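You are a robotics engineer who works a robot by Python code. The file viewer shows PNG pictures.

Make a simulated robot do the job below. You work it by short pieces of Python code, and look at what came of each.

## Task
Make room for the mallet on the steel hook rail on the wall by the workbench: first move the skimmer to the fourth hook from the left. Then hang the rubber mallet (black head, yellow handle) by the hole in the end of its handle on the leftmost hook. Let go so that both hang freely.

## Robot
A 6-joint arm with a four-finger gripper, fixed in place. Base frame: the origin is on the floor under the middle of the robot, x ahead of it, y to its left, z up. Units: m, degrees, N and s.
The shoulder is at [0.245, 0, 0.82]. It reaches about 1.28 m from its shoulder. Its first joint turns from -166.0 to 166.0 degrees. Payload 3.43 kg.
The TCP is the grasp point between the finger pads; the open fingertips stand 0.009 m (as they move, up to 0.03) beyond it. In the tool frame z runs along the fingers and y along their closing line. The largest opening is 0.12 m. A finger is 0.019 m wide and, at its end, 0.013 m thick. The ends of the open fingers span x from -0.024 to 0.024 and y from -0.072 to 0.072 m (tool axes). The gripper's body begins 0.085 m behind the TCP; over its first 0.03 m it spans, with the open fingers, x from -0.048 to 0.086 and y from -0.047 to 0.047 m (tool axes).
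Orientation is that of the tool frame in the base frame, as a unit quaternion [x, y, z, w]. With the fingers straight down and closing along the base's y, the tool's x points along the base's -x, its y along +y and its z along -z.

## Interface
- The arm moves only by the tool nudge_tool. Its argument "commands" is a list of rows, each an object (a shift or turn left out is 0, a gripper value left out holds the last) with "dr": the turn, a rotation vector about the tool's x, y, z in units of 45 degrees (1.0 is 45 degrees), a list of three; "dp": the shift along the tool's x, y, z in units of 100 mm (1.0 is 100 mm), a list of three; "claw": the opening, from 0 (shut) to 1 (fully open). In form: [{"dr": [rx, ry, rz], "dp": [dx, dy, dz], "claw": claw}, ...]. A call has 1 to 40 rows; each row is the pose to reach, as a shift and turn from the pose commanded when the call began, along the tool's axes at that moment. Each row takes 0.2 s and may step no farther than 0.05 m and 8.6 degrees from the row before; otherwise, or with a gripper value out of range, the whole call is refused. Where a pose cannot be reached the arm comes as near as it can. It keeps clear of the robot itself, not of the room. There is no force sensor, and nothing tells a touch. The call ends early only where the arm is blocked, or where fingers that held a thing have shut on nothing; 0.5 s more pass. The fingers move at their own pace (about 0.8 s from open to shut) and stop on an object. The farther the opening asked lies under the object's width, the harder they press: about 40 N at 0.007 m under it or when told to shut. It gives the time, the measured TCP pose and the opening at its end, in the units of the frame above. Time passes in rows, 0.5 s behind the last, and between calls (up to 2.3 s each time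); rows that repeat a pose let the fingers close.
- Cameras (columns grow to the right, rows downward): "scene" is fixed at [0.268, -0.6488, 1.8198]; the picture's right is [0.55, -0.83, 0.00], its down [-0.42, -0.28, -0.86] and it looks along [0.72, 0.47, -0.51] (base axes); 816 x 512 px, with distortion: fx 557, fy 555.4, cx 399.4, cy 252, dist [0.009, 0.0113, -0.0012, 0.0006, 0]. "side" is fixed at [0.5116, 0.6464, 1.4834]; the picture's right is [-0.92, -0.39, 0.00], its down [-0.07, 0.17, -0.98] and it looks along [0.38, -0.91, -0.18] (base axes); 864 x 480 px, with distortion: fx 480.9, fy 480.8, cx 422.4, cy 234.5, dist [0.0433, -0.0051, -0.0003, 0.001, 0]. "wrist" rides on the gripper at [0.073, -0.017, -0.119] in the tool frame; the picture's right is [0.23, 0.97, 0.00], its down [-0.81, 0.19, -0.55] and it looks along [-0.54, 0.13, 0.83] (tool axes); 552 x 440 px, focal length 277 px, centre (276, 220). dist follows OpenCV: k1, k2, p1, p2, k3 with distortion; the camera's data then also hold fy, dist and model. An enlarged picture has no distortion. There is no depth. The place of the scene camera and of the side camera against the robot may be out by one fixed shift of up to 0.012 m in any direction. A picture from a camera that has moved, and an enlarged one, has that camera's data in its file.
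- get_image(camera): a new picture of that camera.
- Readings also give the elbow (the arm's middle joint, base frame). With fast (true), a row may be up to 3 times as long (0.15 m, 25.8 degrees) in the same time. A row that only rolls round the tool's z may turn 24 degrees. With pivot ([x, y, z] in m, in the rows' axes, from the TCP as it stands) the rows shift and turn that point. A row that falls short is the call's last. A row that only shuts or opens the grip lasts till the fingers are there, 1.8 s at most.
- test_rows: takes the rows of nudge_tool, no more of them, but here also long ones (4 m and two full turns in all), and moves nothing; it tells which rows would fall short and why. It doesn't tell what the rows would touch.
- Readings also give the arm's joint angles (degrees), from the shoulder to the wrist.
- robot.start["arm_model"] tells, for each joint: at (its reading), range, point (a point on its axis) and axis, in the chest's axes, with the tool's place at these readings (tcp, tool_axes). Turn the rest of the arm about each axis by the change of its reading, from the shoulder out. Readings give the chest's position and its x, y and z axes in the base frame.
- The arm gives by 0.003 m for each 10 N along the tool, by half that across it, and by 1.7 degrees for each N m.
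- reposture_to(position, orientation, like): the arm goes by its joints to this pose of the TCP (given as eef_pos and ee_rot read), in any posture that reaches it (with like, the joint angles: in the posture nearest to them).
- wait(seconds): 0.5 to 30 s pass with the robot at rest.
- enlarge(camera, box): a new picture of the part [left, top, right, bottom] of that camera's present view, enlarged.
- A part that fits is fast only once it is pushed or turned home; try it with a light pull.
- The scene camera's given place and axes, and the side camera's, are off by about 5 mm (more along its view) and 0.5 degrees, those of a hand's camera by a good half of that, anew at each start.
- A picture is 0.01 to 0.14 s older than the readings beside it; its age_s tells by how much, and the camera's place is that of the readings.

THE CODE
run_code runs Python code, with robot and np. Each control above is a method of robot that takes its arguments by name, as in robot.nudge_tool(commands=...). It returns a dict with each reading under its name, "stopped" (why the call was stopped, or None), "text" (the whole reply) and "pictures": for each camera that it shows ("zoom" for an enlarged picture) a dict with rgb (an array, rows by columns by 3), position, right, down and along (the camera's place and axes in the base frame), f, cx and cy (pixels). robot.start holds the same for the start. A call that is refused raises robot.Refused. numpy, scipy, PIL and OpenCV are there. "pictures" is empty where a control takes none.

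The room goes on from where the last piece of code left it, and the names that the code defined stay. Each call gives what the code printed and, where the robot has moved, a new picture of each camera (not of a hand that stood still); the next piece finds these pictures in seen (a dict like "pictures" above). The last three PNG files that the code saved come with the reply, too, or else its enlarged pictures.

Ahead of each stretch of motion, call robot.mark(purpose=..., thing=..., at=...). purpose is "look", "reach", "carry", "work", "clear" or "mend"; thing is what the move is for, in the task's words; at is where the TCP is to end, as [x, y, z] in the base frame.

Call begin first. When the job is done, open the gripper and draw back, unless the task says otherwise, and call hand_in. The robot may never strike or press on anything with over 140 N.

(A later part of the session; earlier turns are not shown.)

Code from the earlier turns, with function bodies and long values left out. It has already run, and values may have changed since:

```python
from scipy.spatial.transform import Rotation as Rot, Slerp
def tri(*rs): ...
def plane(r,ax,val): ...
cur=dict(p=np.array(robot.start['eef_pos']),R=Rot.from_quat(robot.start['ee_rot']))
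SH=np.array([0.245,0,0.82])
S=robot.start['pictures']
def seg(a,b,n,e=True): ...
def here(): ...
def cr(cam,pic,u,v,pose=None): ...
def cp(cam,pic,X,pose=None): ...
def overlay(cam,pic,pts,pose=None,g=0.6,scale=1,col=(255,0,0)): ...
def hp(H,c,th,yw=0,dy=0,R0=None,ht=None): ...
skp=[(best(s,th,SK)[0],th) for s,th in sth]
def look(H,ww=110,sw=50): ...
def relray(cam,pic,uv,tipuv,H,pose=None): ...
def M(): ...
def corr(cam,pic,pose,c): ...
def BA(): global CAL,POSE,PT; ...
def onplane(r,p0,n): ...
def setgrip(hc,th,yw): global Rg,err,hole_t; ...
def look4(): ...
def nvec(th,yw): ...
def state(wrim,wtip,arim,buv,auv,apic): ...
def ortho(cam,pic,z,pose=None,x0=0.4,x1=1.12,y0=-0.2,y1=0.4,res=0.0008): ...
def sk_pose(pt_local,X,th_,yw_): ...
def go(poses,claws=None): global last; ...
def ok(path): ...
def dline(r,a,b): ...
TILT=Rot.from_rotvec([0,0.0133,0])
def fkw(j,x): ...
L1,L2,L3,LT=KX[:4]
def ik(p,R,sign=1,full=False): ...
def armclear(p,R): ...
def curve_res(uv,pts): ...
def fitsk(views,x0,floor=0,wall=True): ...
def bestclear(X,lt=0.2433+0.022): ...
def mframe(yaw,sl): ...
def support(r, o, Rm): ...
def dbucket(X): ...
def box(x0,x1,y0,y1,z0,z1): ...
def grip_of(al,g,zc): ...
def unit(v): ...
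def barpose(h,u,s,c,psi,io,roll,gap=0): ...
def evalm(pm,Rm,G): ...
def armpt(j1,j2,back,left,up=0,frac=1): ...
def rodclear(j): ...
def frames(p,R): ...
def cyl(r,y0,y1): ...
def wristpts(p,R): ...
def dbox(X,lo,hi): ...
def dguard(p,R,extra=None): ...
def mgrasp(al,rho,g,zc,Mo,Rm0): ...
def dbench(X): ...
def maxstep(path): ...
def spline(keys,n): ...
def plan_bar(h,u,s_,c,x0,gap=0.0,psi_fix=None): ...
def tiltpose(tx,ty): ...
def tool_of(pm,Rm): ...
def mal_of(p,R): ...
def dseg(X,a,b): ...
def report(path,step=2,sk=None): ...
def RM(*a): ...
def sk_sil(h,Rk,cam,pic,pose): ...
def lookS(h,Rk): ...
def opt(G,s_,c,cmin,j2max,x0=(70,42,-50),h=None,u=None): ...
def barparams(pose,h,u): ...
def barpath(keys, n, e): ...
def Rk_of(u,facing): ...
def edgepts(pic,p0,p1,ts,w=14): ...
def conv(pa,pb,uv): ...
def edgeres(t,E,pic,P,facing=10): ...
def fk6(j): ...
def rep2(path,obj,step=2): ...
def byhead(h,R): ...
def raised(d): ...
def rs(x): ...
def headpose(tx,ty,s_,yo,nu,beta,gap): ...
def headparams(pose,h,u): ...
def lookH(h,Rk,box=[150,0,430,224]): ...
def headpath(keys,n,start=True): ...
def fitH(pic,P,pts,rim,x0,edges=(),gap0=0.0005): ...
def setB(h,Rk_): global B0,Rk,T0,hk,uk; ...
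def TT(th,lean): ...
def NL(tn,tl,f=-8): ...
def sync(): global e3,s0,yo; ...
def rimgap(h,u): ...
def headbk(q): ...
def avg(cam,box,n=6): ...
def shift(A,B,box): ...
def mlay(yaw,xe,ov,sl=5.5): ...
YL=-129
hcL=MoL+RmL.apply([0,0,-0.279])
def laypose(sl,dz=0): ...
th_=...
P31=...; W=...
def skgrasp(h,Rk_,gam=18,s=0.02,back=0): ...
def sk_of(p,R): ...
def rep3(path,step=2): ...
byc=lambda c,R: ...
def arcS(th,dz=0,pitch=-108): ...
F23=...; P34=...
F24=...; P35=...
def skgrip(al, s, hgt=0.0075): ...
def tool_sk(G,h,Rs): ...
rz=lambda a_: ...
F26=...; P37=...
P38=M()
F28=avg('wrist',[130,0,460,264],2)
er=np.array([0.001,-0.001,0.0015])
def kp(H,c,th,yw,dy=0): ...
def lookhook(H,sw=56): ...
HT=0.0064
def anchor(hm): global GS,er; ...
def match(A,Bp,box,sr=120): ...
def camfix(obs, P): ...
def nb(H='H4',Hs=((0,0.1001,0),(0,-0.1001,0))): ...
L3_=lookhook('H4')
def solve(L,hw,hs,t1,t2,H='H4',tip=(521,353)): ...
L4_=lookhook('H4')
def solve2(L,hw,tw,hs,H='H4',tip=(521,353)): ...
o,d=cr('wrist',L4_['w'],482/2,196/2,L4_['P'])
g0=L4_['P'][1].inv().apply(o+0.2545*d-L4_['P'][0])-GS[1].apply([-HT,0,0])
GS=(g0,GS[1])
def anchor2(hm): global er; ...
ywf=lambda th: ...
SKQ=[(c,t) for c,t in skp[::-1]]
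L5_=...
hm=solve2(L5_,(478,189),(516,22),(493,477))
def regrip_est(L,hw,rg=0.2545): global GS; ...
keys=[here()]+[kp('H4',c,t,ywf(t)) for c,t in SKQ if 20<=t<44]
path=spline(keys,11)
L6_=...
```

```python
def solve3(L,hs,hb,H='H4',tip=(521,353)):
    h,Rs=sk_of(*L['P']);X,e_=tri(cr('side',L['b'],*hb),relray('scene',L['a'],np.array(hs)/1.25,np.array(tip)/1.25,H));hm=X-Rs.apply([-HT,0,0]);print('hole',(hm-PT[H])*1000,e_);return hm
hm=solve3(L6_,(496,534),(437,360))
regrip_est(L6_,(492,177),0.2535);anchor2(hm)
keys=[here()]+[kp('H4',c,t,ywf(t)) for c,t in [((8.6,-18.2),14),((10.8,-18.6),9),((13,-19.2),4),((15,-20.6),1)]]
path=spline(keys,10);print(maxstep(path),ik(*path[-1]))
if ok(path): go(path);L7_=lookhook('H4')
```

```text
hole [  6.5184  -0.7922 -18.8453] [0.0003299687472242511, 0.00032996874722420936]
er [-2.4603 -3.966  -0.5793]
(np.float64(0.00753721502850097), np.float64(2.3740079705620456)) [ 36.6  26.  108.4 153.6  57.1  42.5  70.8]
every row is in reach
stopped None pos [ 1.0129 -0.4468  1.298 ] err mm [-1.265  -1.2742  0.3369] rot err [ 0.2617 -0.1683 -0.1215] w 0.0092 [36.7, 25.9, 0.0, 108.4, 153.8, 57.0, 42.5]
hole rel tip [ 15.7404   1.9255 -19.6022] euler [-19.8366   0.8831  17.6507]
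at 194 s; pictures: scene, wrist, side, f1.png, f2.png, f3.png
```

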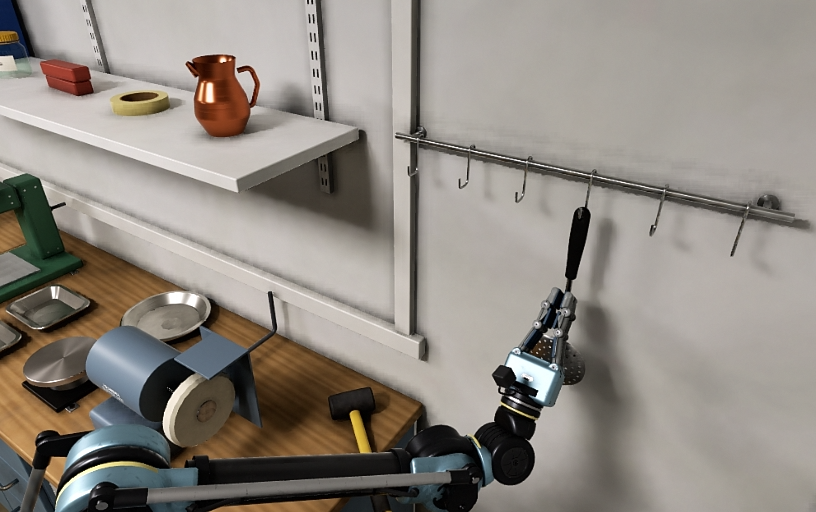

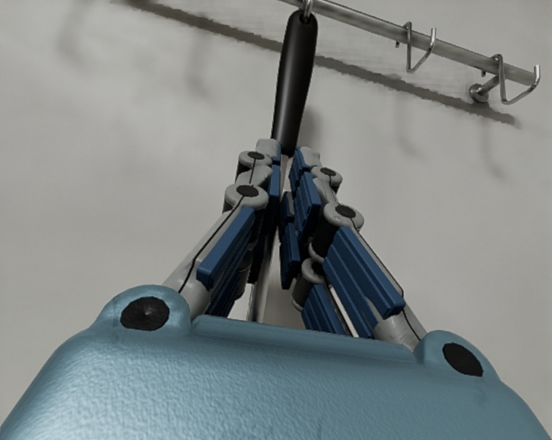

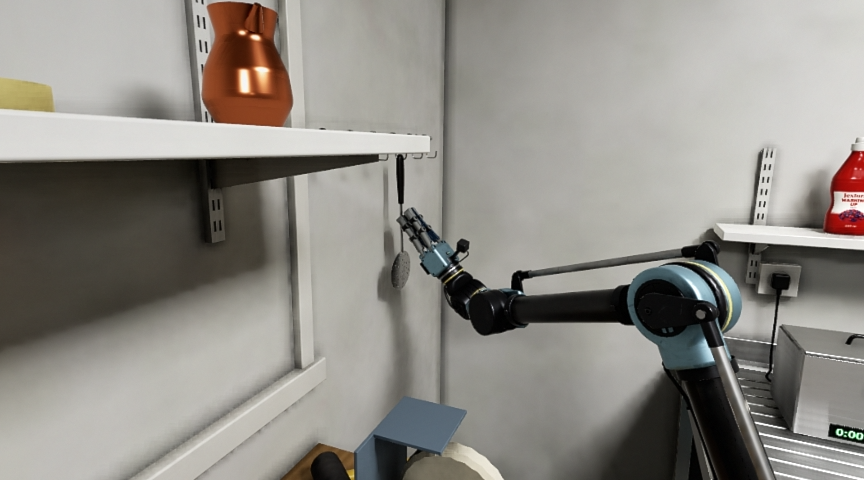

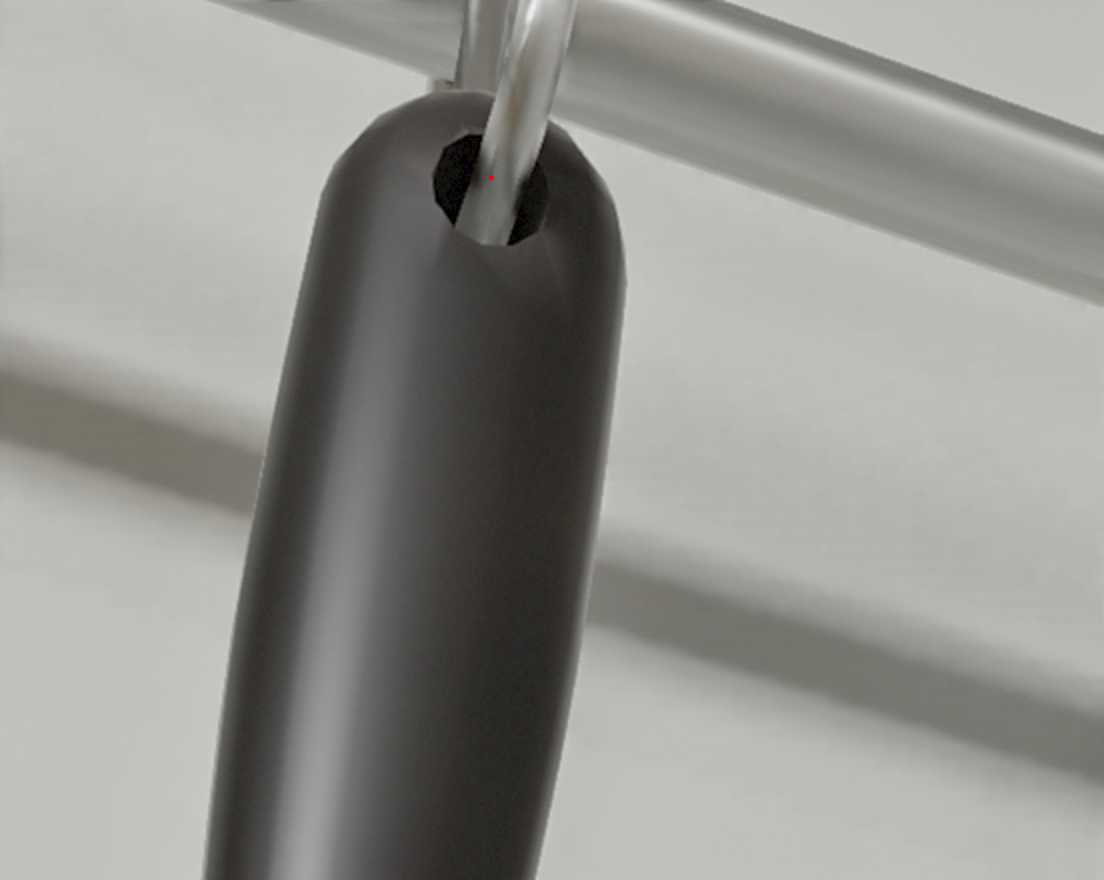

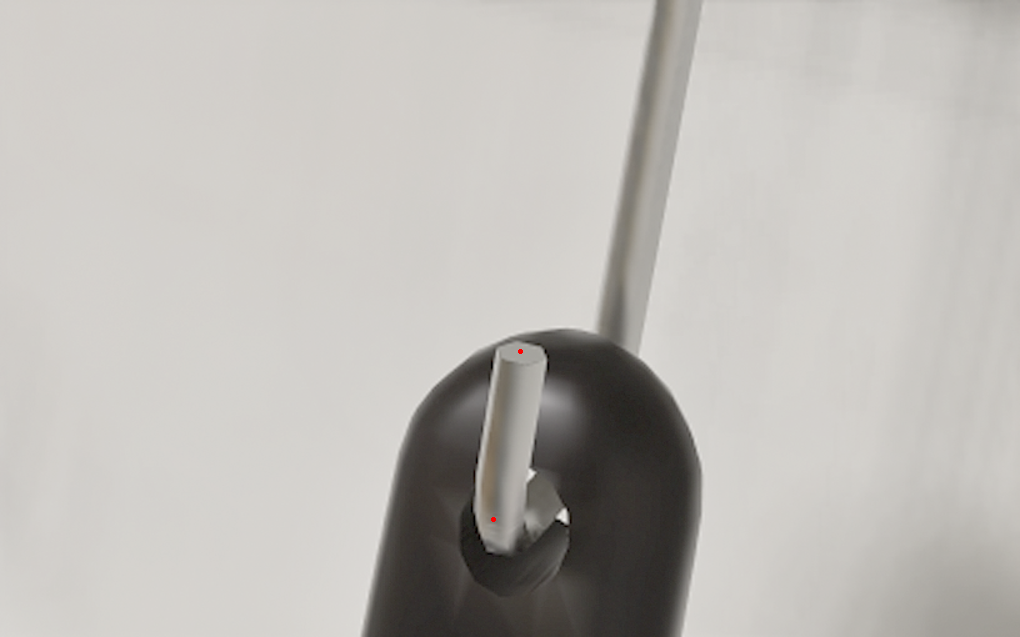

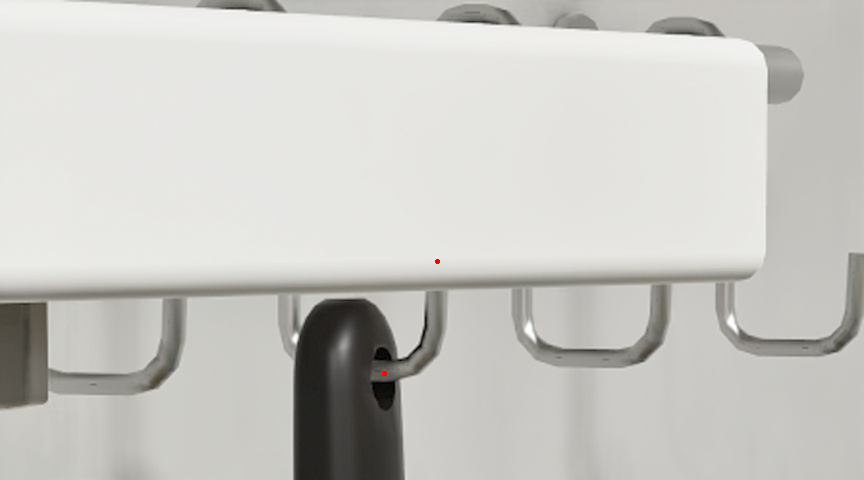

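```python
S6=avg('scene',[270,380,480,512],2)
Xh=plane(cr('wrist',F23,27/2,428/2,P34),2,0.859);print('hole top',Xh)
# shaft centre line from two wrist pictures
for pic,P,uv in [(F26,P37,(735,0)),(F26,P37,(990,395)),(F28,P38,(815,0)),(F28,P38,(990,272)),(F24,P35,(30,420))]:
    print(plane(cr('wrist',pic,uv[0]/2,uv[1]/2,P),2,0.872 if uv[1]==0 else 0.863))
Mo2,Rm2=mlay(YL,0.877,0.113,6.5)
def msil(Mo,Rm): return [Mo+Rm.apply([0.029*np.cos(t),s*0.048,-0.279+0.029*np.sin(t)]) for t in th_ for s in (-1,1)]+[Mo+Rm.apply([0,s*0.0115,z]) for z in np.arange(-0.24,-0.12,0.02) for s in (-1,1)]+[Mo+Rm.apply([0,s*0.015,z]) for z in (0,-0.03) for s in (-1,1)]+[Mo+Rm.apply([-0.012,0,0])]
print(Mo2)
overlay('scene',S6,msil(Mo2,Rm2),None,g=0.6,scale=1.4).save('f2.png');overlay('wrist',F28,msil(Mo2,Rm2),P38,g=0.6,scale=1.4).save('f1.png');overlay('wrist',F23,msil(Mo2,Rm2),P34,g=0.6,scale=1.4).save('f3.png')
```

```text
hole top [ 0.8068 -0.2409  0.859 ]
[ 0.9477 -0.0683  0.872 ]
[ 0.875 -0.15   0.863]
[ 0.9218 -0.0923  0.872 ]
[ 0.8746 -0.15    0.863 ]
[ 0.8751 -0.1491  0.863 ]
[ 0.8063 -0.2373  0.8479]
at 194 s; pictures: f2.png, f1.png, f3.png
```

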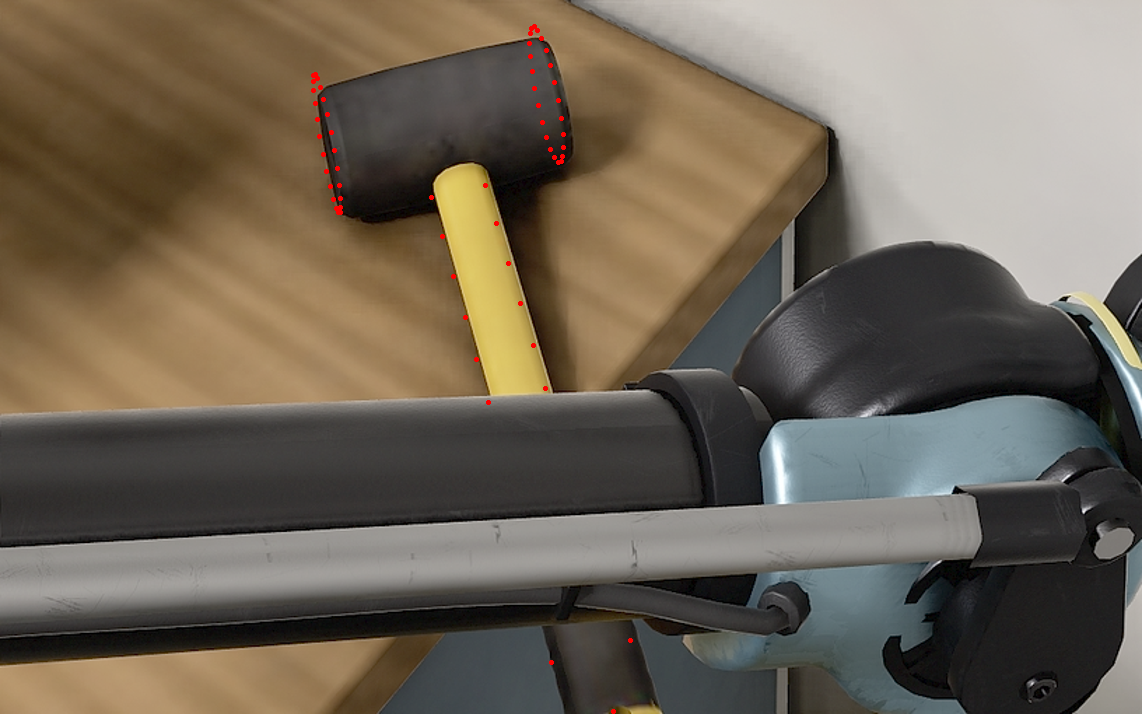

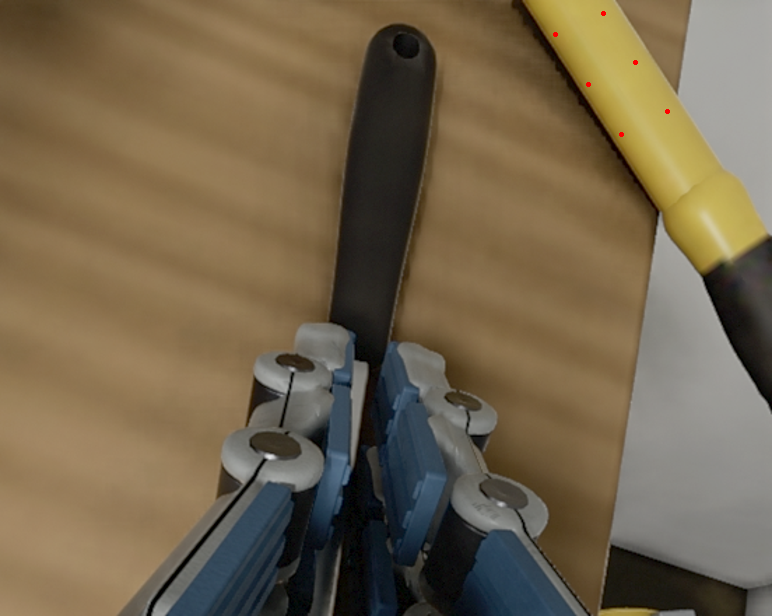

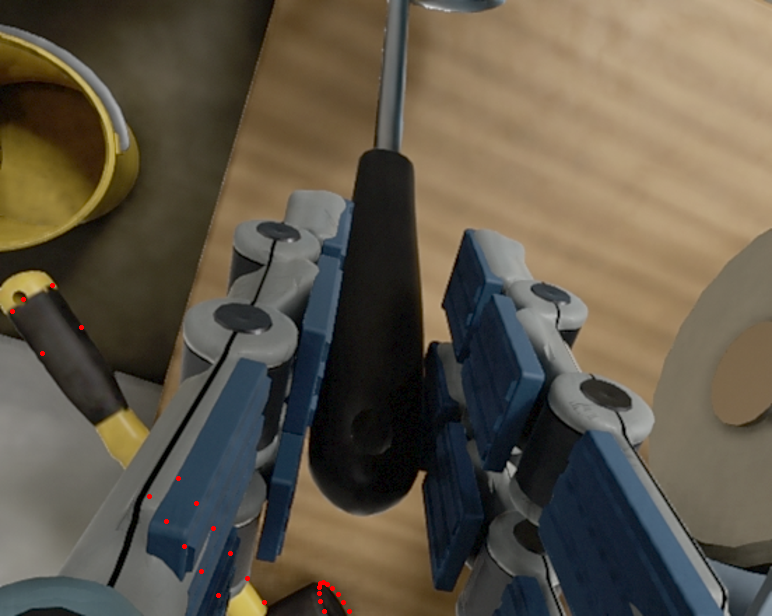

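```python
Mo2=Mo2+np.array([0,-0.003,0])
gm=mgrasp(41,0,0.197,0.020,Mo2,Rm2);prem=(gm[0]+[-0.004,-0.005,0.045],gm[1])
p,R=here();r1=(p+[-0.03,0,-0.008],R);r2=(p+[-0.085,0.012,-0.015],Rot.from_euler('y',5,degrees=True)*R)
def bywrist(w,j456):
    d=np.array(w)-SH;R=TILT*Rot.from_euler('z',np.arctan2(d[1],d[0]))*Rot.from_euler('y',90,degrees=True)*Rot.from_euler('ZYZ',j456,degrees=True);return np.array(w)+R.apply([0,0,LT]),R
print(prem[0]-prem[1].apply([0,0,LT]),r2[0]-r2[1].apply([0,0,LT]),ik(*prem))
keys=[here(),r1,r2,bywrist((0.76,-0.39,1.16),(105,55,55)),bywrist((0.82,-0.28,1.21),(45,75,80)),bywrist((0.92,-0.13,1.20),(-5,98,108)),bywrist((0.985,-0.03,1.16),(-23,108,122)),prem]
path=spline(keys,37);rep2(path,(PT['H4']+[0.015,0,0],PT['H4']+[0.005,0,-0.35]),2);print(maxstep(path));rep2([gm],(Mo2,hcL))
```

```text
[1.0194 0.0227 1.1322] [ 0.7514 -0.4277  1.1167] [ -1.7  27.9 105.  -27.4 111.  125.7  73.6]
[ 1.0033 -0.4455  1.2943] [ 37.1  25.1 109.3 153.3  57.3  43.   69.8] arm 214 344 rod 230 bench 289 wall 54 bucket 769 obj 4 guard 312
[ 0.9746 -0.4451  1.2883] [ 38.5  22.8 111.2 152.3  57.8  44.6  67.5] arm 219 340 rod 233 bench 284 wall 83 bucket 763 obj 24 guard 314
[ 0.9329 -0.4368  1.2843] [ 40.8  17.7 112.6 147.9  56.6  48.6  63.7] arm 227 340 rod 241 bench 282 wall 124 bucket 768 obj 66 guard 315
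[ 0.9349 -0.4198  1.2745] [ 40.9  15.6 112.4 141.7  54.5  50.8  62.5] arm 229 340 rod 245 bench 281 wall 122 bucket 773 obj 63 guard 308
[ 0.9571 -0.3874  1.2545] [ 40.2  14.8 111.2 129.4  54.3  52.3  62.8] arm 230 344 rod 248 bench 286 wall 101 bucket 780 obj 45 guard 305
[ 0.9817 -0.3459  1.2271] [ 38.9  14.1 109.  114.   55.2  53.7  63.7] arm 231 353 rod 251 bench 296 wall 75 bucket 799 obj 63 guard 300
[ 0.9876 -0.3055  1.1963] [ 37.5  12.3 107.2  99.5  56.6  56.8  63.7] arm 232 360 rod 257 bench 303 wall 66 bucket 821 obj 100 guard 290
[ 0.9816 -0.258   1.1561] [ 35.8  10.8 105.5  84.   61.3  62.1  63.8] arm 234 366 rod 262 bench 270 wall 68 bucket 829 obj 144 guard 280
[ 0.9706 -0.209   1.1102] [ 32.8  10.3 103.7  68.6  67.6  68.   64.5] arm 234 369 rod 268 bench 212 wall 75 bucket 809 obj 180 guard 263
[ 0.9571 -0.1713  1.0671] [ 29.1  10.5 102.4  54.6  73.1  74.2  65.4] arm 233 369 rod 273 bench 166 wall 85 bucket 773 obj 205 guard 223
[ 0.9434 -0.1566  1.035 ] [ 25.8  10.7 101.2  41.8  76.   81.6  66.3] arm 233 372 rod 277 bench 137 wall 96 bucket 744 obj 220 guard 198
[ 0.9231 -0.1527  1.0088] [22.3 10.9 99.9 27.5 79.6 90.2 67.1] arm 232 376 rod 282 bench 116 wall 116 bucket 720 obj 235 guard 179
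[ 0.9008 -0.1504  0.9865] [18.2 11.9 99.5 13.7 85.6 98.2 67.9] arm 230 374 rod 286 bench 101 wall 141 bucket 700 obj 244 guard 164
[ 0.8845 -0.1478  0.9698] [ 14.1  13.9 100.3   2.3  92.6 104.3  68.6] arm 227 363 rod 286 bench 88 wall 150 bucket 683 obj 260 guard 154
[ 0.8798 -0.1434  0.9594] [ 10.7  16.6 101.4  -6.2  98.8 108.3  69.5] arm 222 349 rod 284 bench 72 wall 130 bucket 674 obj 282 guard 127
[ 0.8869 -0.1345  0.9545] [  6.8  19.4 102.3 -14.5 103.4 114.8  70.5] arm 217 334 rod 282 bench 65 wall 104 bucket 677 obj 309 guard 96
[ 0.8991 -0.122   0.9502] [  3.3  22.3 103.4 -21.4 107.1 120.7  71.5] arm 210 316 rod 279 bench 61 wall 81 bucket 678 obj 329 guard 70
[ 0.914  -0.1053  0.9422] [  0.7  25.  104.3 -25.2 109.4 123.7  72.4] arm 204 299 rod 275 bench 53 wall 62 bucket 678 obj 350 guard 43
[ 0.9327 -0.0843  0.9317] [ -1.7  27.9 105.  -27.4 111.  125.7  73.6] arm 197 283 rod 269 bench 43 wall 41 bucket 681 obj 373 guard 21
(np.float64(0.034200643107102045), np.float64(8.233779977474878))
[ 0.9367 -0.0793  0.8867] [ -2.1  30.  109.9 -27.3 111.2 126.1  72.1] arm 191 238 rod 262 bench 0 wall 36 bucket 644 obj 1 guard 14
at 194 s; pictures: none, as the robot has not moved
```

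```python
print(tri(cr('wrist',W,258/2,168/2,P31),cr('scene',S['scene'],274,331)))
keys=[here(),r1,(p+[-0.075,0.014,-0.016],Rot.from_euler('y',5,degrees=True)*R),bywrist((0.715,-0.385,1.16),(105,55,55)),bywrist((0.785,-0.28,1.21),(45,75,80)),bywrist((0.92,-0.13,1.20),(-5,95,108)),bywrist((0.985,-0.03,1.16),(-23,106,122)),prem]
path=spline(keys,38);rep2(path,(PT['H4']+[0.015,0,0],PT['H4']+[0.005,0,-0.35]),3);print(maxstep(path));ok(path)
```

```text
(array([1.0525, 0.2877, 0.9057]), [0.0017972035528636058, 0.0017972035528636577])
[ 0.9917 -0.4455  1.2914] [ 37.7  24.3 110.2 153.   57.6  43.6  68.9] arm 216 342 rod 231 bench 287 wall 66 bucket 766 obj 7 guard 312
[ 0.9412 -0.4344  1.2832] [ 40.2  18.1 112.5 148.   56.1  48.1  64. ] arm 226 339 rod 241 bench 281 wall 116 bucket 767 obj 58 guard 313
[ 0.9408 -0.4029  1.2639] [ 40.6  14.5 112.2 136.1  53.6  51.4  61.9] arm 231 338 rod 248 bench 280 wall 117 bucket 775 obj 59 guard 304
[ 0.9447 -0.3511  1.2287] [ 40.8  10.7 110.2 115.   55.   53.7  60.9] arm 235 349 rod 255 bench 291 wall 113 bucket 797 obj 75 guard 298
[ 0.9439 -0.2939  1.1834] [ 39.3   7.4 107.5  94.2  58.   58.5  60.5] arm 237 359 rod 264 bench 303 wall 110 bucket 829 obj 125 guard 286
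[ 0.9333 -0.2238  1.1212] [ 35.8   6.1 104.8  72.   66.5  66.6  61.3] arm 238 367 rod 272 bench 225 wall 114 bucket 812 obj 194 guard 267
[ 0.9195 -0.17    1.0602] [ 30.2   6.8 102.9  52.1  74.1  75.5  63. ] arm 237 369 rod 279 bench 160 wall 122 bucket 761 obj 231 guard 208
[ 0.9085 -0.1568  1.0175] [ 24.7   8.  101.   32.9  77.5  86.9  64.8] arm 236 374 rod 285 bench 122 wall 131 bucket 724 obj 244 guard 176
[ 0.8976 -0.153   0.9833] [ 18.   11.2 100.   12.6  84.4  99.   67.2] arm 231 371 rod 288 bench 97 wall 144 bucket 696 obj 250 guard 161
[ 0.8921 -0.148   0.9613] [ 12.   15.4 101.   -3.   93.5 106.9  69.1] arm 224 354 rod 286 bench 78 wall 137 bucket 677 obj 273 guard 139
[ 0.8983 -0.1363  0.9523] [  6.7  19.3 102.3 -14.8 100.4 114.9  70.4] arm 217 334 rod 283 bench 64 wall 105 bucket 677 obj 308 guard 95
[ 0.9126 -0.1168  0.9449] [  2.1  23.5 103.8 -23.5 106.4 122.3  71.9] arm 207 309 rod 277 bench 56 wall 73 bucket 678 obj 336 guard 58
[ 0.9327 -0.0843  0.9317] [ -1.7  27.9 105.  -27.4 111.  125.7  73.6] arm 197 283 rod 269 bench 43 wall 41 bucket 681 obj 373 guard 21
(np.float64(0.03224023116074501), np.float64(7.899721001415474))
every row is in reach
at 194 s; pictures: scene, wrist, side
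```

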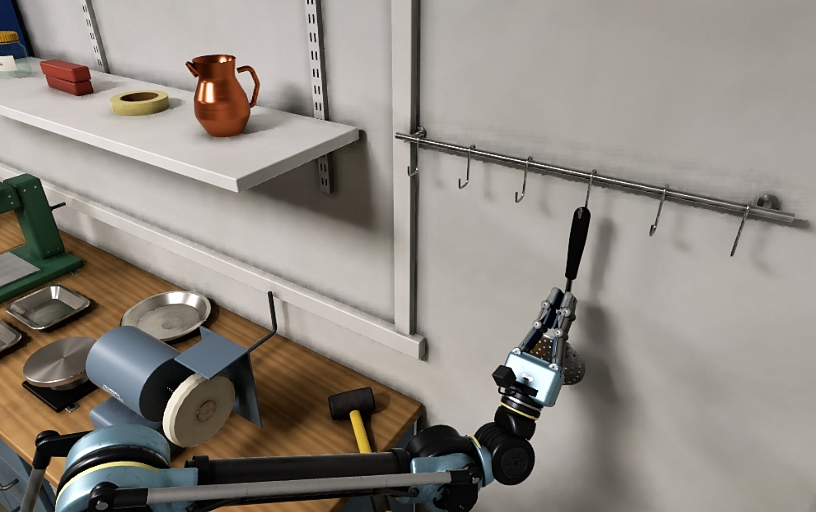

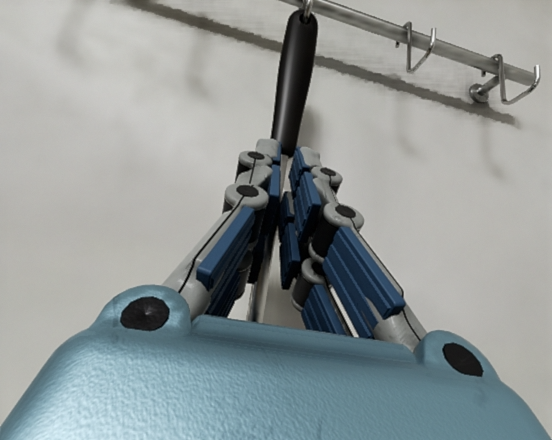

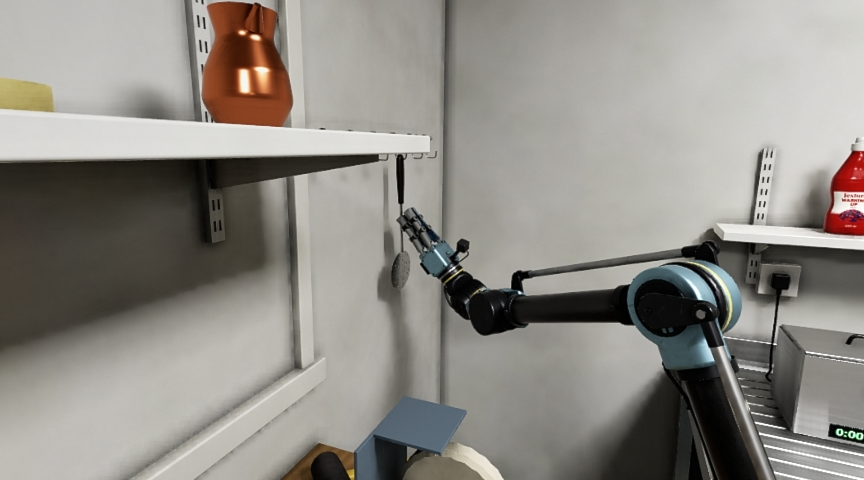

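```python
robot.mark(purpose='clear',thing='skimmer',at=list(map(float,path[5][0])))
go([here()]+path[:6],[0.42]*7)
robot.mark(purpose='reach',thing='rubber mallet',at=list(map(float,gm[0])))
go(path[6:-1],[0.42]*31)
P40=M()
S7=avg('scene',[150,250,500,470],2);overlay('scene',S7,msil(Mo2,Rm2)+[np.array([x,0.063,1.131]) for x in (0.695,0.792)],None,g=0.6,scale=1.4).save('f2.png')
F32=avg('wrist',[110,60,440,324],2);overlay('wrist',F32,msil(Mo2,Rm2),P40,g=0.6,scale=2).save('f1.png')
u,v=cp('scene',S['scene'],PT['H4']+[0,0,-0.015]);overlay('scene',avg('scene',[int(u-40),int(v-25),int(u+40),int(v+25)],1),[],None,g=0.6).save('f3.png')
```

```text
stopped None pos [ 0.9395 -0.4285  1.2805] err mm [ 0.2377 -1.8325  1.7544] rot err [-0.1465 -0.1988 -0.2987] w 0.05 [40.4, 16.8, 0.0, 112.3, 145.8, 54.9, 48.9]
stopped None pos [ 0.9265 -0.0958  0.9396] err mm [ 0.5468 -0.5094  3.4917] rot err [0.1036 0.0834 0.1011] w 0.05 [-0.4, 26.3, 0.0, 104.5, -26.4, 109.6, 124.5]
at 203 s; pictures: scene, wrist, side, f2.png, f1.png, f3.png
```

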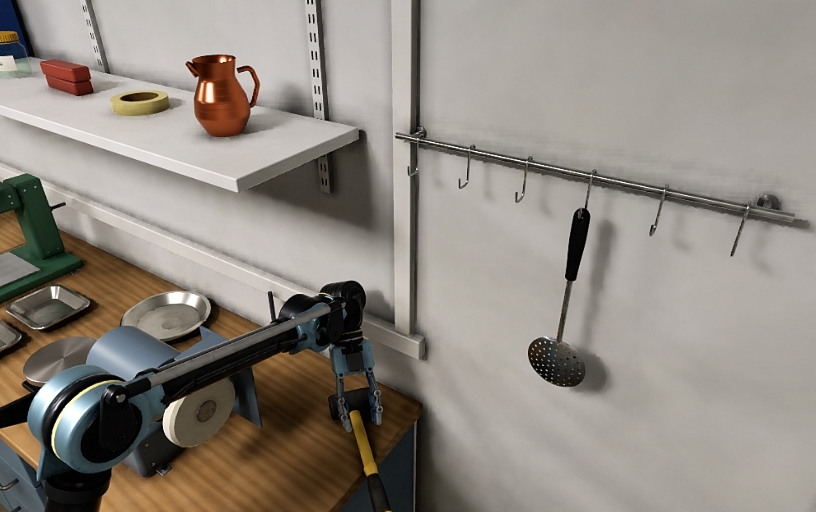

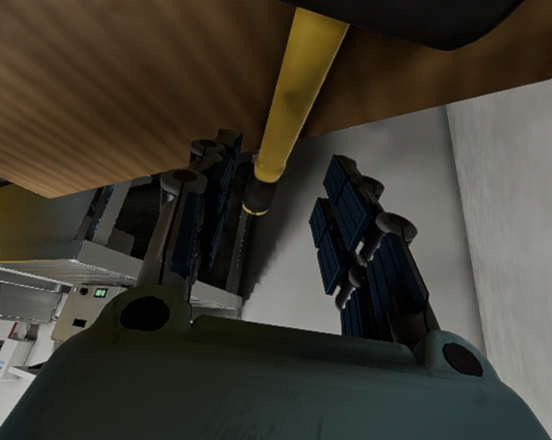

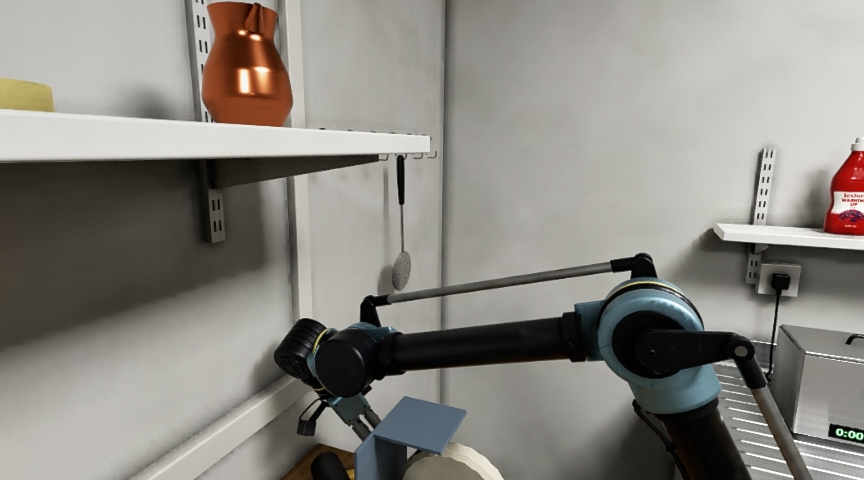

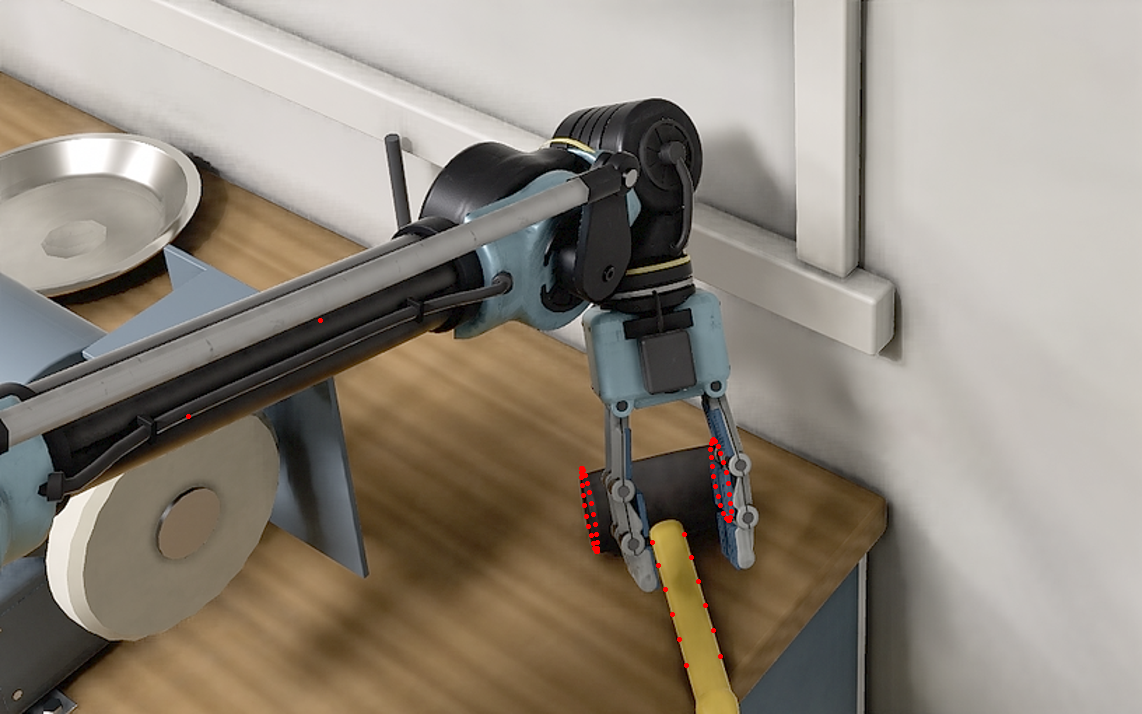

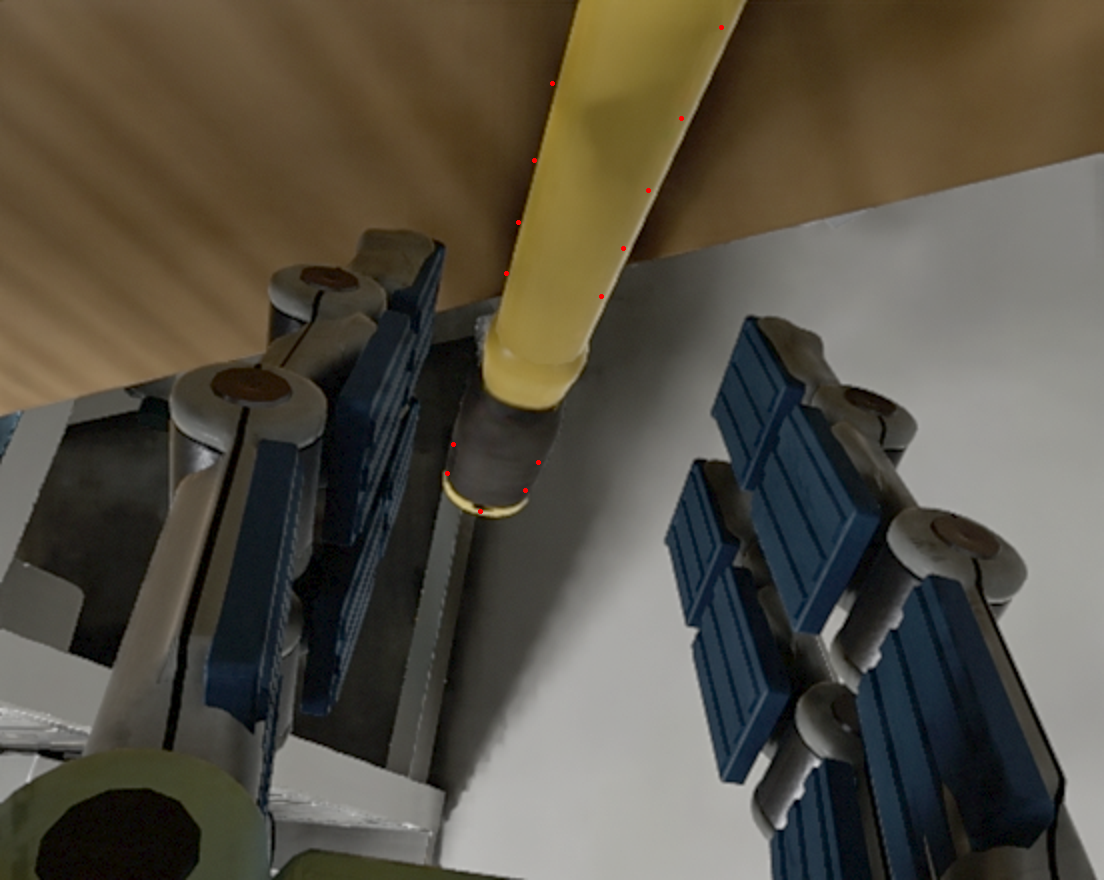

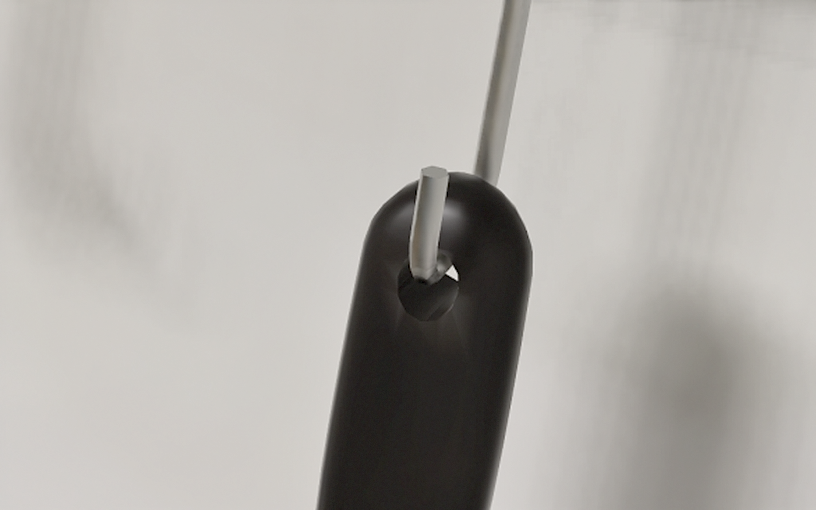

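```python
j,Pj=ik(*P40,full=True);fa=[Pj[1]+t*(Pj[2]-Pj[1]) for t in (0.3,0.5,0.7)];print(fa)
def sil(cam,pic,X,ax,r):
    o=corr(cam,pic,None,CAL)['position'];n_=unit(np.cross(ax,X-o));return [X+r*n_,X-r*n_]
ax=unit(Pj[2]-Pj[1]);B3_=avg('side',[330,290,670,480],1)
overlay('scene',S7,sum([sil('scene',S7,X,ax,0.03) for X in fa],[]),None,g=0.6,scale=1.4).save('f2.png')
overlay('side',B3_,sum([sil('side',B3_,X,ax,0.03) for X in fa],[])+[np.array([x,0.063,1.131]) for x in (0.695,0.792)],None,g=0.6,scale=1.4).save('f3.png')
```

```text
[array([0.6116, 0.0031, 1.2251]), array([0.6969, 0.0039, 1.2022]), array([0.7822, 0.0046, 1.1794])]
at 203 s; pictures: f2.png, f3.png
```

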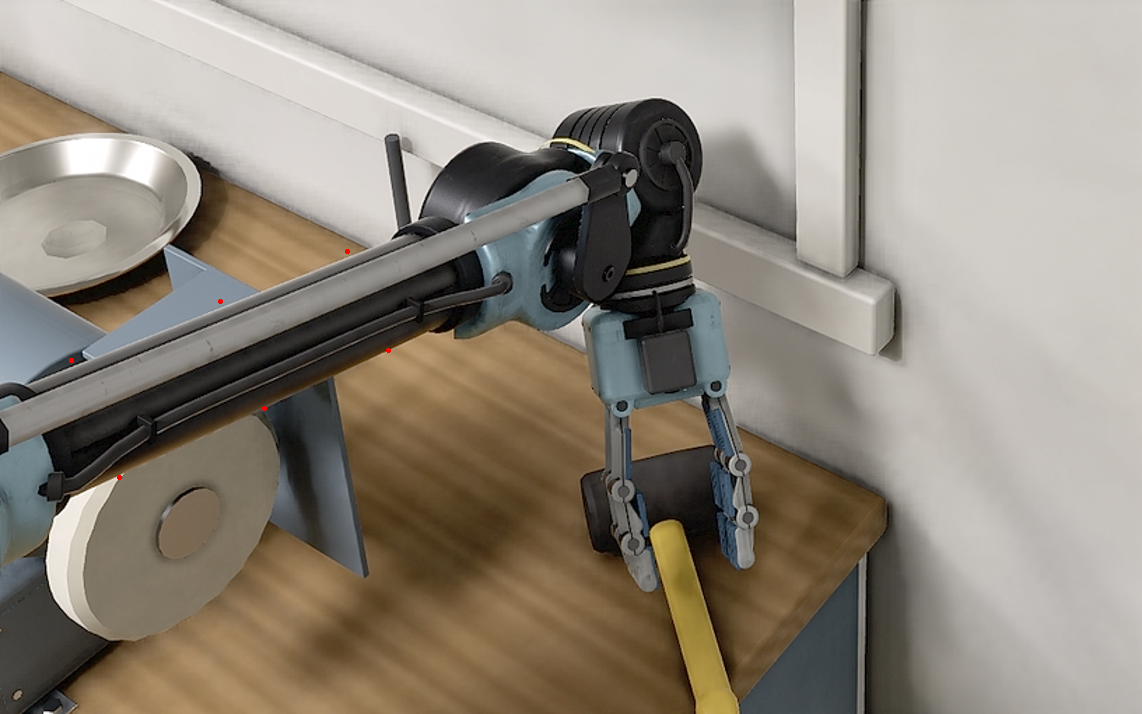

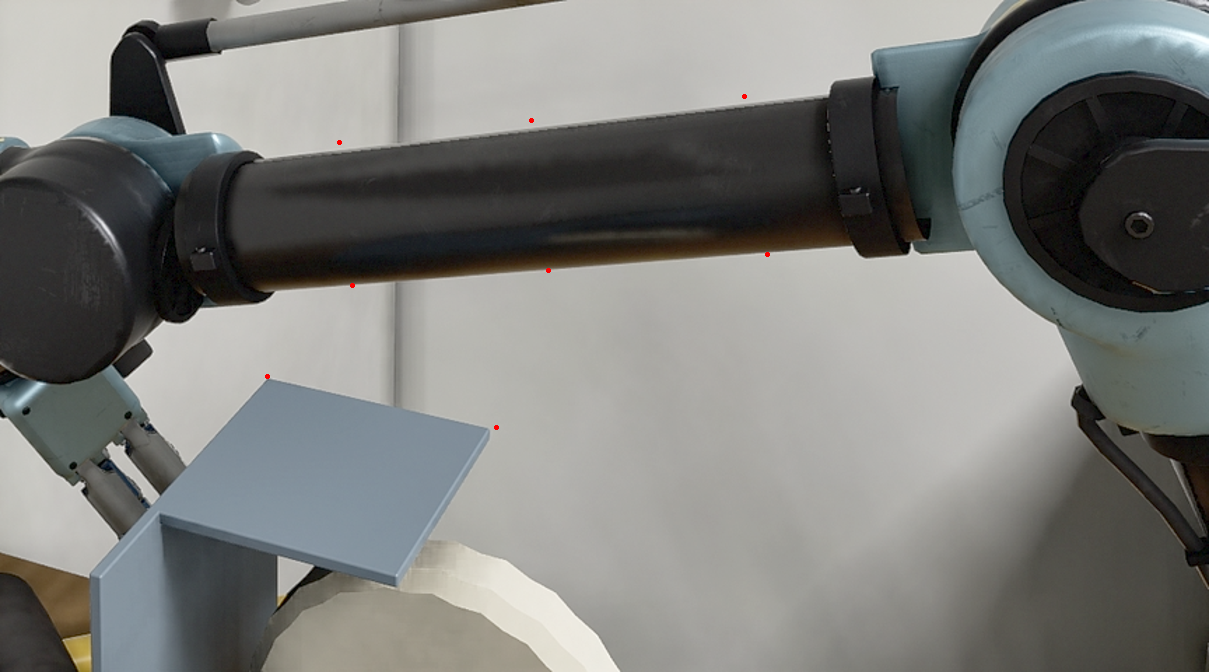

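```python
off=np.array([-0.0005,0.0005,-0.0012])+0.0008*gm[1].apply([0,1,0])
g=(gm[0]+off,gm[1]);path=spline([here(),(g[0]+[-0.002,-0.003,0.028],g[1]),g],8);print(maxstep(path))
go(path+[g],[0.42]*8+[0])
P41=M()
S8=avg('scene',[290,370,450,470],2);overlay('scene',S8,[],None,g=0.6,scale=1.4).save('f2.png')
F33=avg('wrist',[220,170,330,258],3);overlay('wrist',F33,msil(Mo2,Rm2),P41,g=0.5,scale=2).save('f1.png')
```

```text
(np.float64(0.008179786085255642), np.float64(0.5104687236337768))
stopped None pos [ 0.9367 -0.0809  0.8869] err mm [-0.0738 -1.5608  1.4001] rot err [-0.0062 -0.2418 -0.2254] w 0.0228 [-2.0, 29.9, 0.0, 109.8, -27.3, 111.1, 126.3]
at 206 s; pictures: scene, wrist, side, f2.png, f1.png
```

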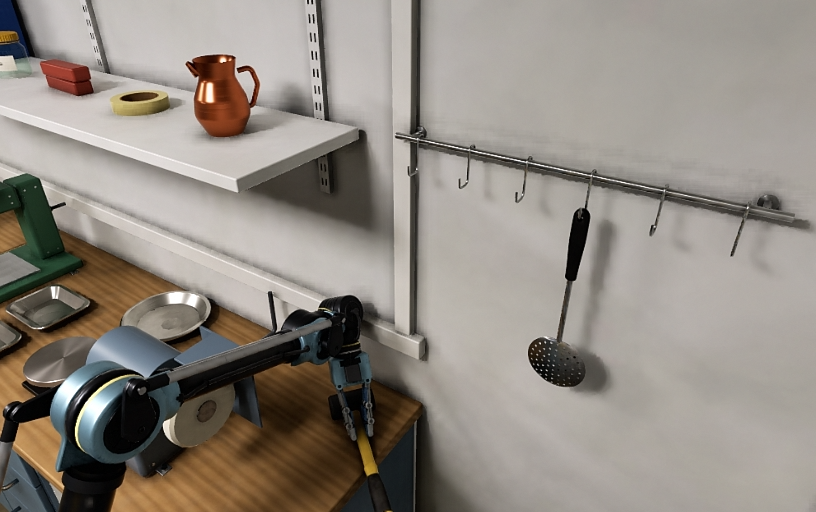

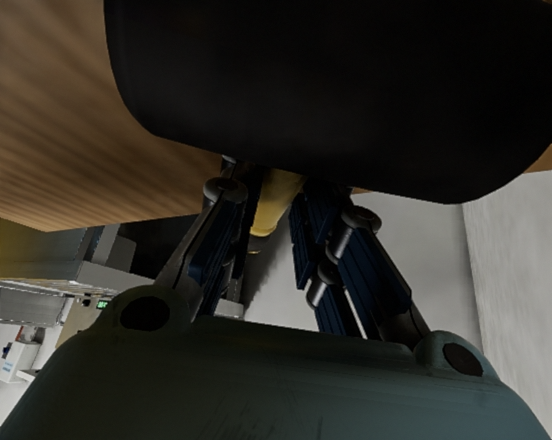

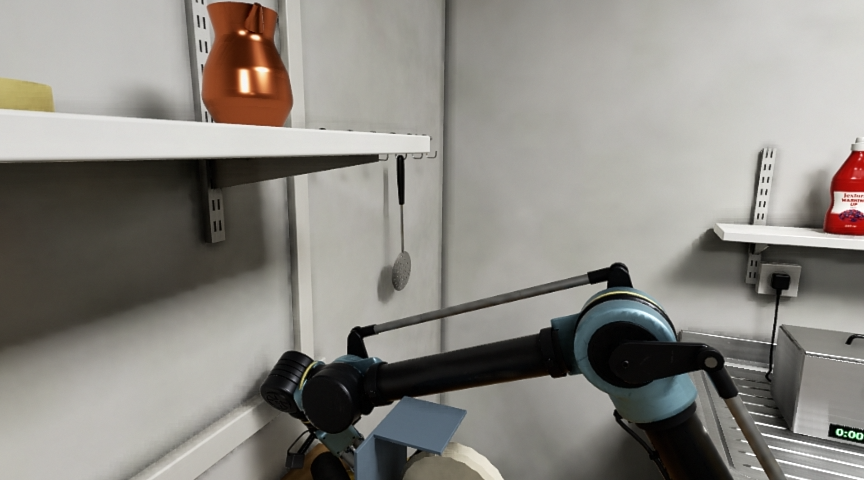

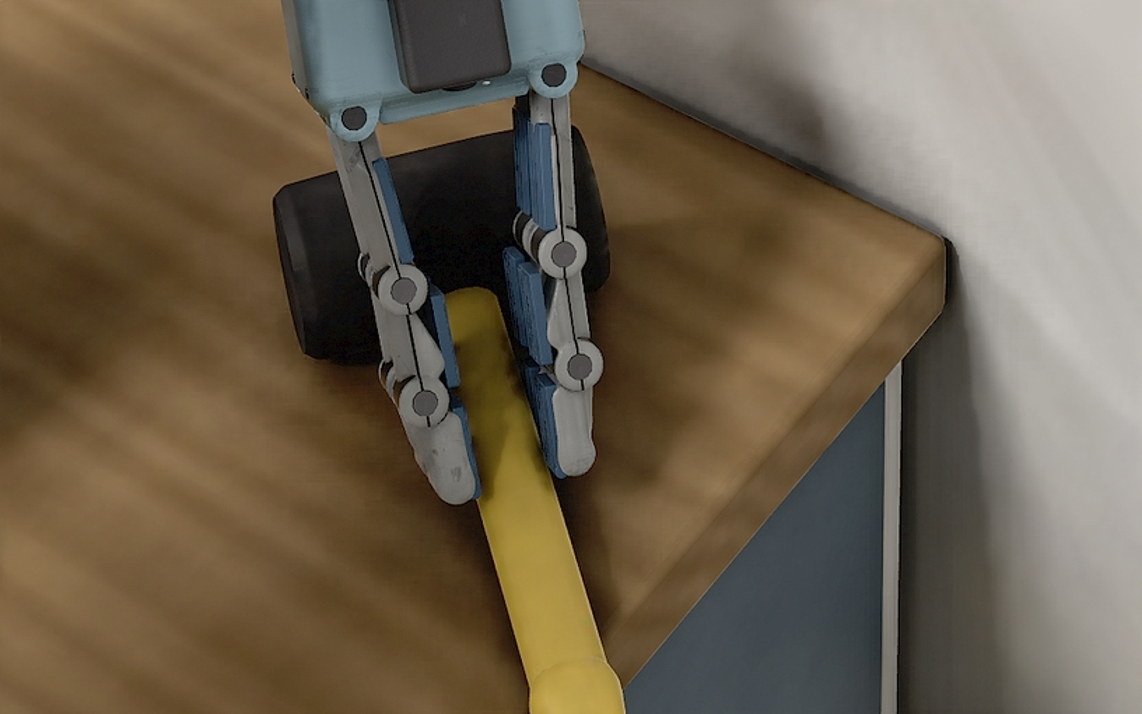

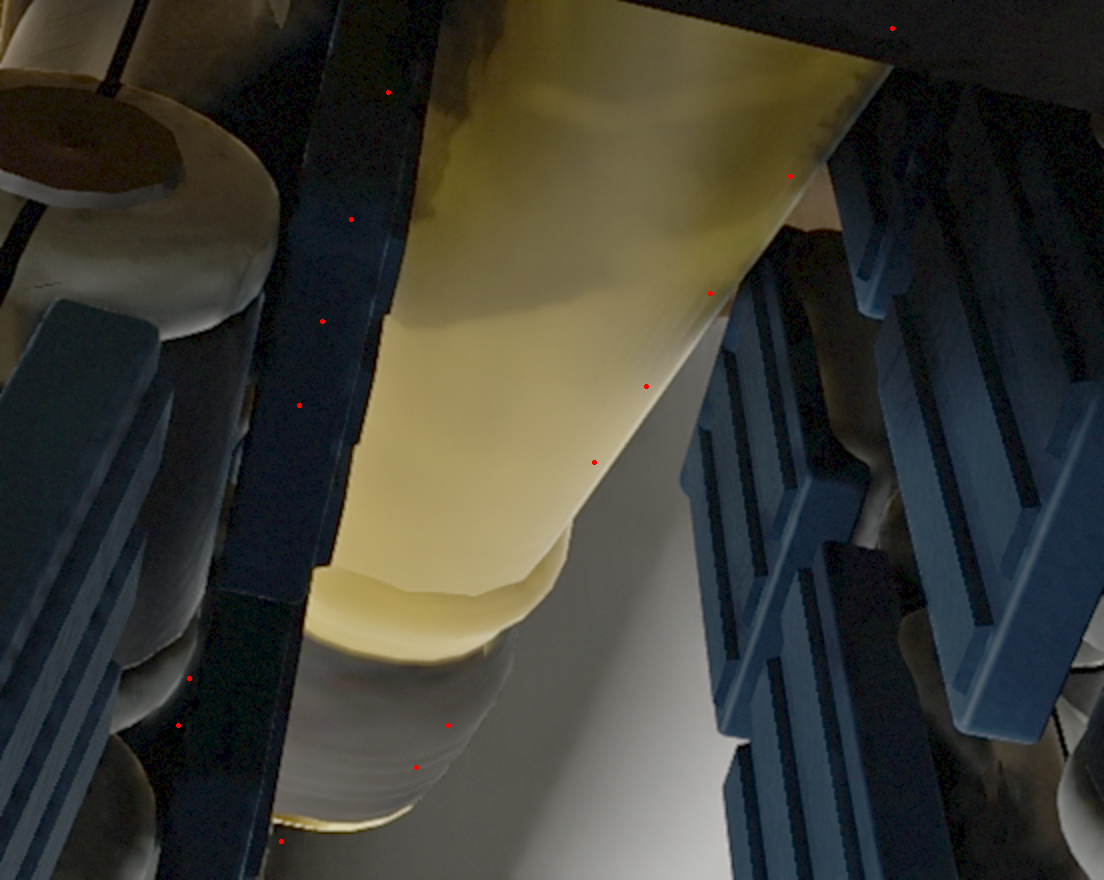

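```python
Gm=grip_of(41,0.197,0.0205);GM=Gm;GS=(-Gm[1].inv().apply(Gm[0]),Gm[1].inv());HT=0.012;er=np.array([0.0,-0.002,0.0015]);print(GS[0],sk_of(*P41)[0],Mo2)
SKH=(PT['H4']+[0.015,0,-0.02],np.array([0,0,1.]))
p,R=here()
def bygrip(c,yw,th):
    Rm=mframe(yw,th-90);return tool_of(np.array(c)+Rm.apply([0,0,0.197]),Rm)
lift=(p+[-0.006,-0.014,0.05],R)
keys=[lift,bygrip((0.885,-0.135,1.0),-108,94),bygrip((0.82,-0.16,1.13),-55,88),bygrip((0.79,-0.165,1.25),-15,84),kp('H1',(-42,-95),83,-3,-30)]
path=spline(keys,26);report(path,2,SKH);print(maxstep(seg(here(),lift,5)+path));print(ik(*kp('H1',(-2,22),83,-3,0)),ik(*kp('H1',(-2,22),86,-3,0)))
```

```text
[-0.1487 -0.      0.1497] [ 0.8057 -0.2415  0.8472] [ 0.8063 -0.2403  0.8479]
[ 0.9187 -0.1031  0.9594] [ -1.1  24.4 103.4 -30.1 108.3 119.6  72.6] arm 205 309 rod 279 bench 66 wall 65 bucket 621 sk 356 366 guard 33
[ 0.9032 -0.1148  0.9895] [ -1.2  20.2 101.5 -32.9 104.7 112.6  71.3] arm 215 337 rod 290 bench 95 wall 95 bucket 652 sk 318 351 guard 48
[ 0.8859 -0.1246  1.0216] [ -1.4  15.2  99.5 -35.8 100.  104.8  69.8] arm 224 366 rod 304 bench 126 wall 133 bucket 687 sk 277 339 guard 48
[ 0.8668 -0.132   1.0525] [ -1.8   9.3  97.4 -38.4  93.5  95.7  67.6] arm 233 393 rod 319 bench 155 wall 172 bucket 723 sk 234 335 guard 52
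[ 0.8468 -0.1384  1.0825] [ -1.7   2.5  94.9 -39.9  84.9  85.3  65.1] arm 240 420 rod 336 bench 183 wall 201 bucket 759 sk 193 332 guard 32
[ 0.8276 -0.1438  1.1131] [ -0.6  -4.4  91.4 -39.5  75.   73.8  63.1] arm 243 446 rod 352 bench 212 wall 169 bucket 798 sk 163 334 guard 48
[ 0.8112 -0.1488  1.1469] [  1.7 -10.3  86.9 -36.8  64.9  61.3  62.3] arm 243 470 rod 363 bench 244 wall 142 bucket 840 sk 156 341 guard 83
[ 0.7958 -0.1533  1.1819] [  5.9 -15.3  81.7 -29.5  54.2  44.7  62.4] arm 243 493 rod 368 bench 277 wall 121 bucket 865 sk 164 344 guard 119
[ 0.7828 -0.1571  1.2173] [ 12.  -18.4  76.6 -15.2  45.5  21.7  63.6] arm 243 517 rod 365 bench 311 wall 108 bucket 893 sk 189 346 guard 142
[ 0.776  -0.1604  1.2545] [ 17.6 -18.8  71.8   1.1  42.5  -1.1  66.2] arm 243 539 rod 356 bench 347 wall 102 bucket 925 sk 217 347 guard 169
[ 0.7749 -0.1632  1.294 ] [ 21.4 -17.3  67.2  12.3  43.  -16.4  69.6] arm 243 556 rod 345 bench 386 wall 99 bucket 961 sk 237 346 guard 197
[ 0.7744 -0.1653  1.333 ] [ 24.  -15.2  62.6  19.6  44.6 -26.5  73.2] arm 243 564 rod 336 bench 425 wall 98 bucket 998 sk 251 345 guard 226
[ 0.7743 -0.1669  1.3649] [ 25.6 -13.1  58.5  23.7  46.1 -32.3  76.3] arm 243 564 rod 329 bench 456 wall 98 bucket 1028 sk 259 344 guard 251
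(np.float64(0.020208649200574545), np.float64(7.056753077886695))
[ 19.2   0.1  40.7  17.6  43.8 -23.7  88.1] [ 18.8   4.1  36.1  15.7  46.4 -22.1  90.3]
at 206 s; pictures: none, as the robot has not moved
```

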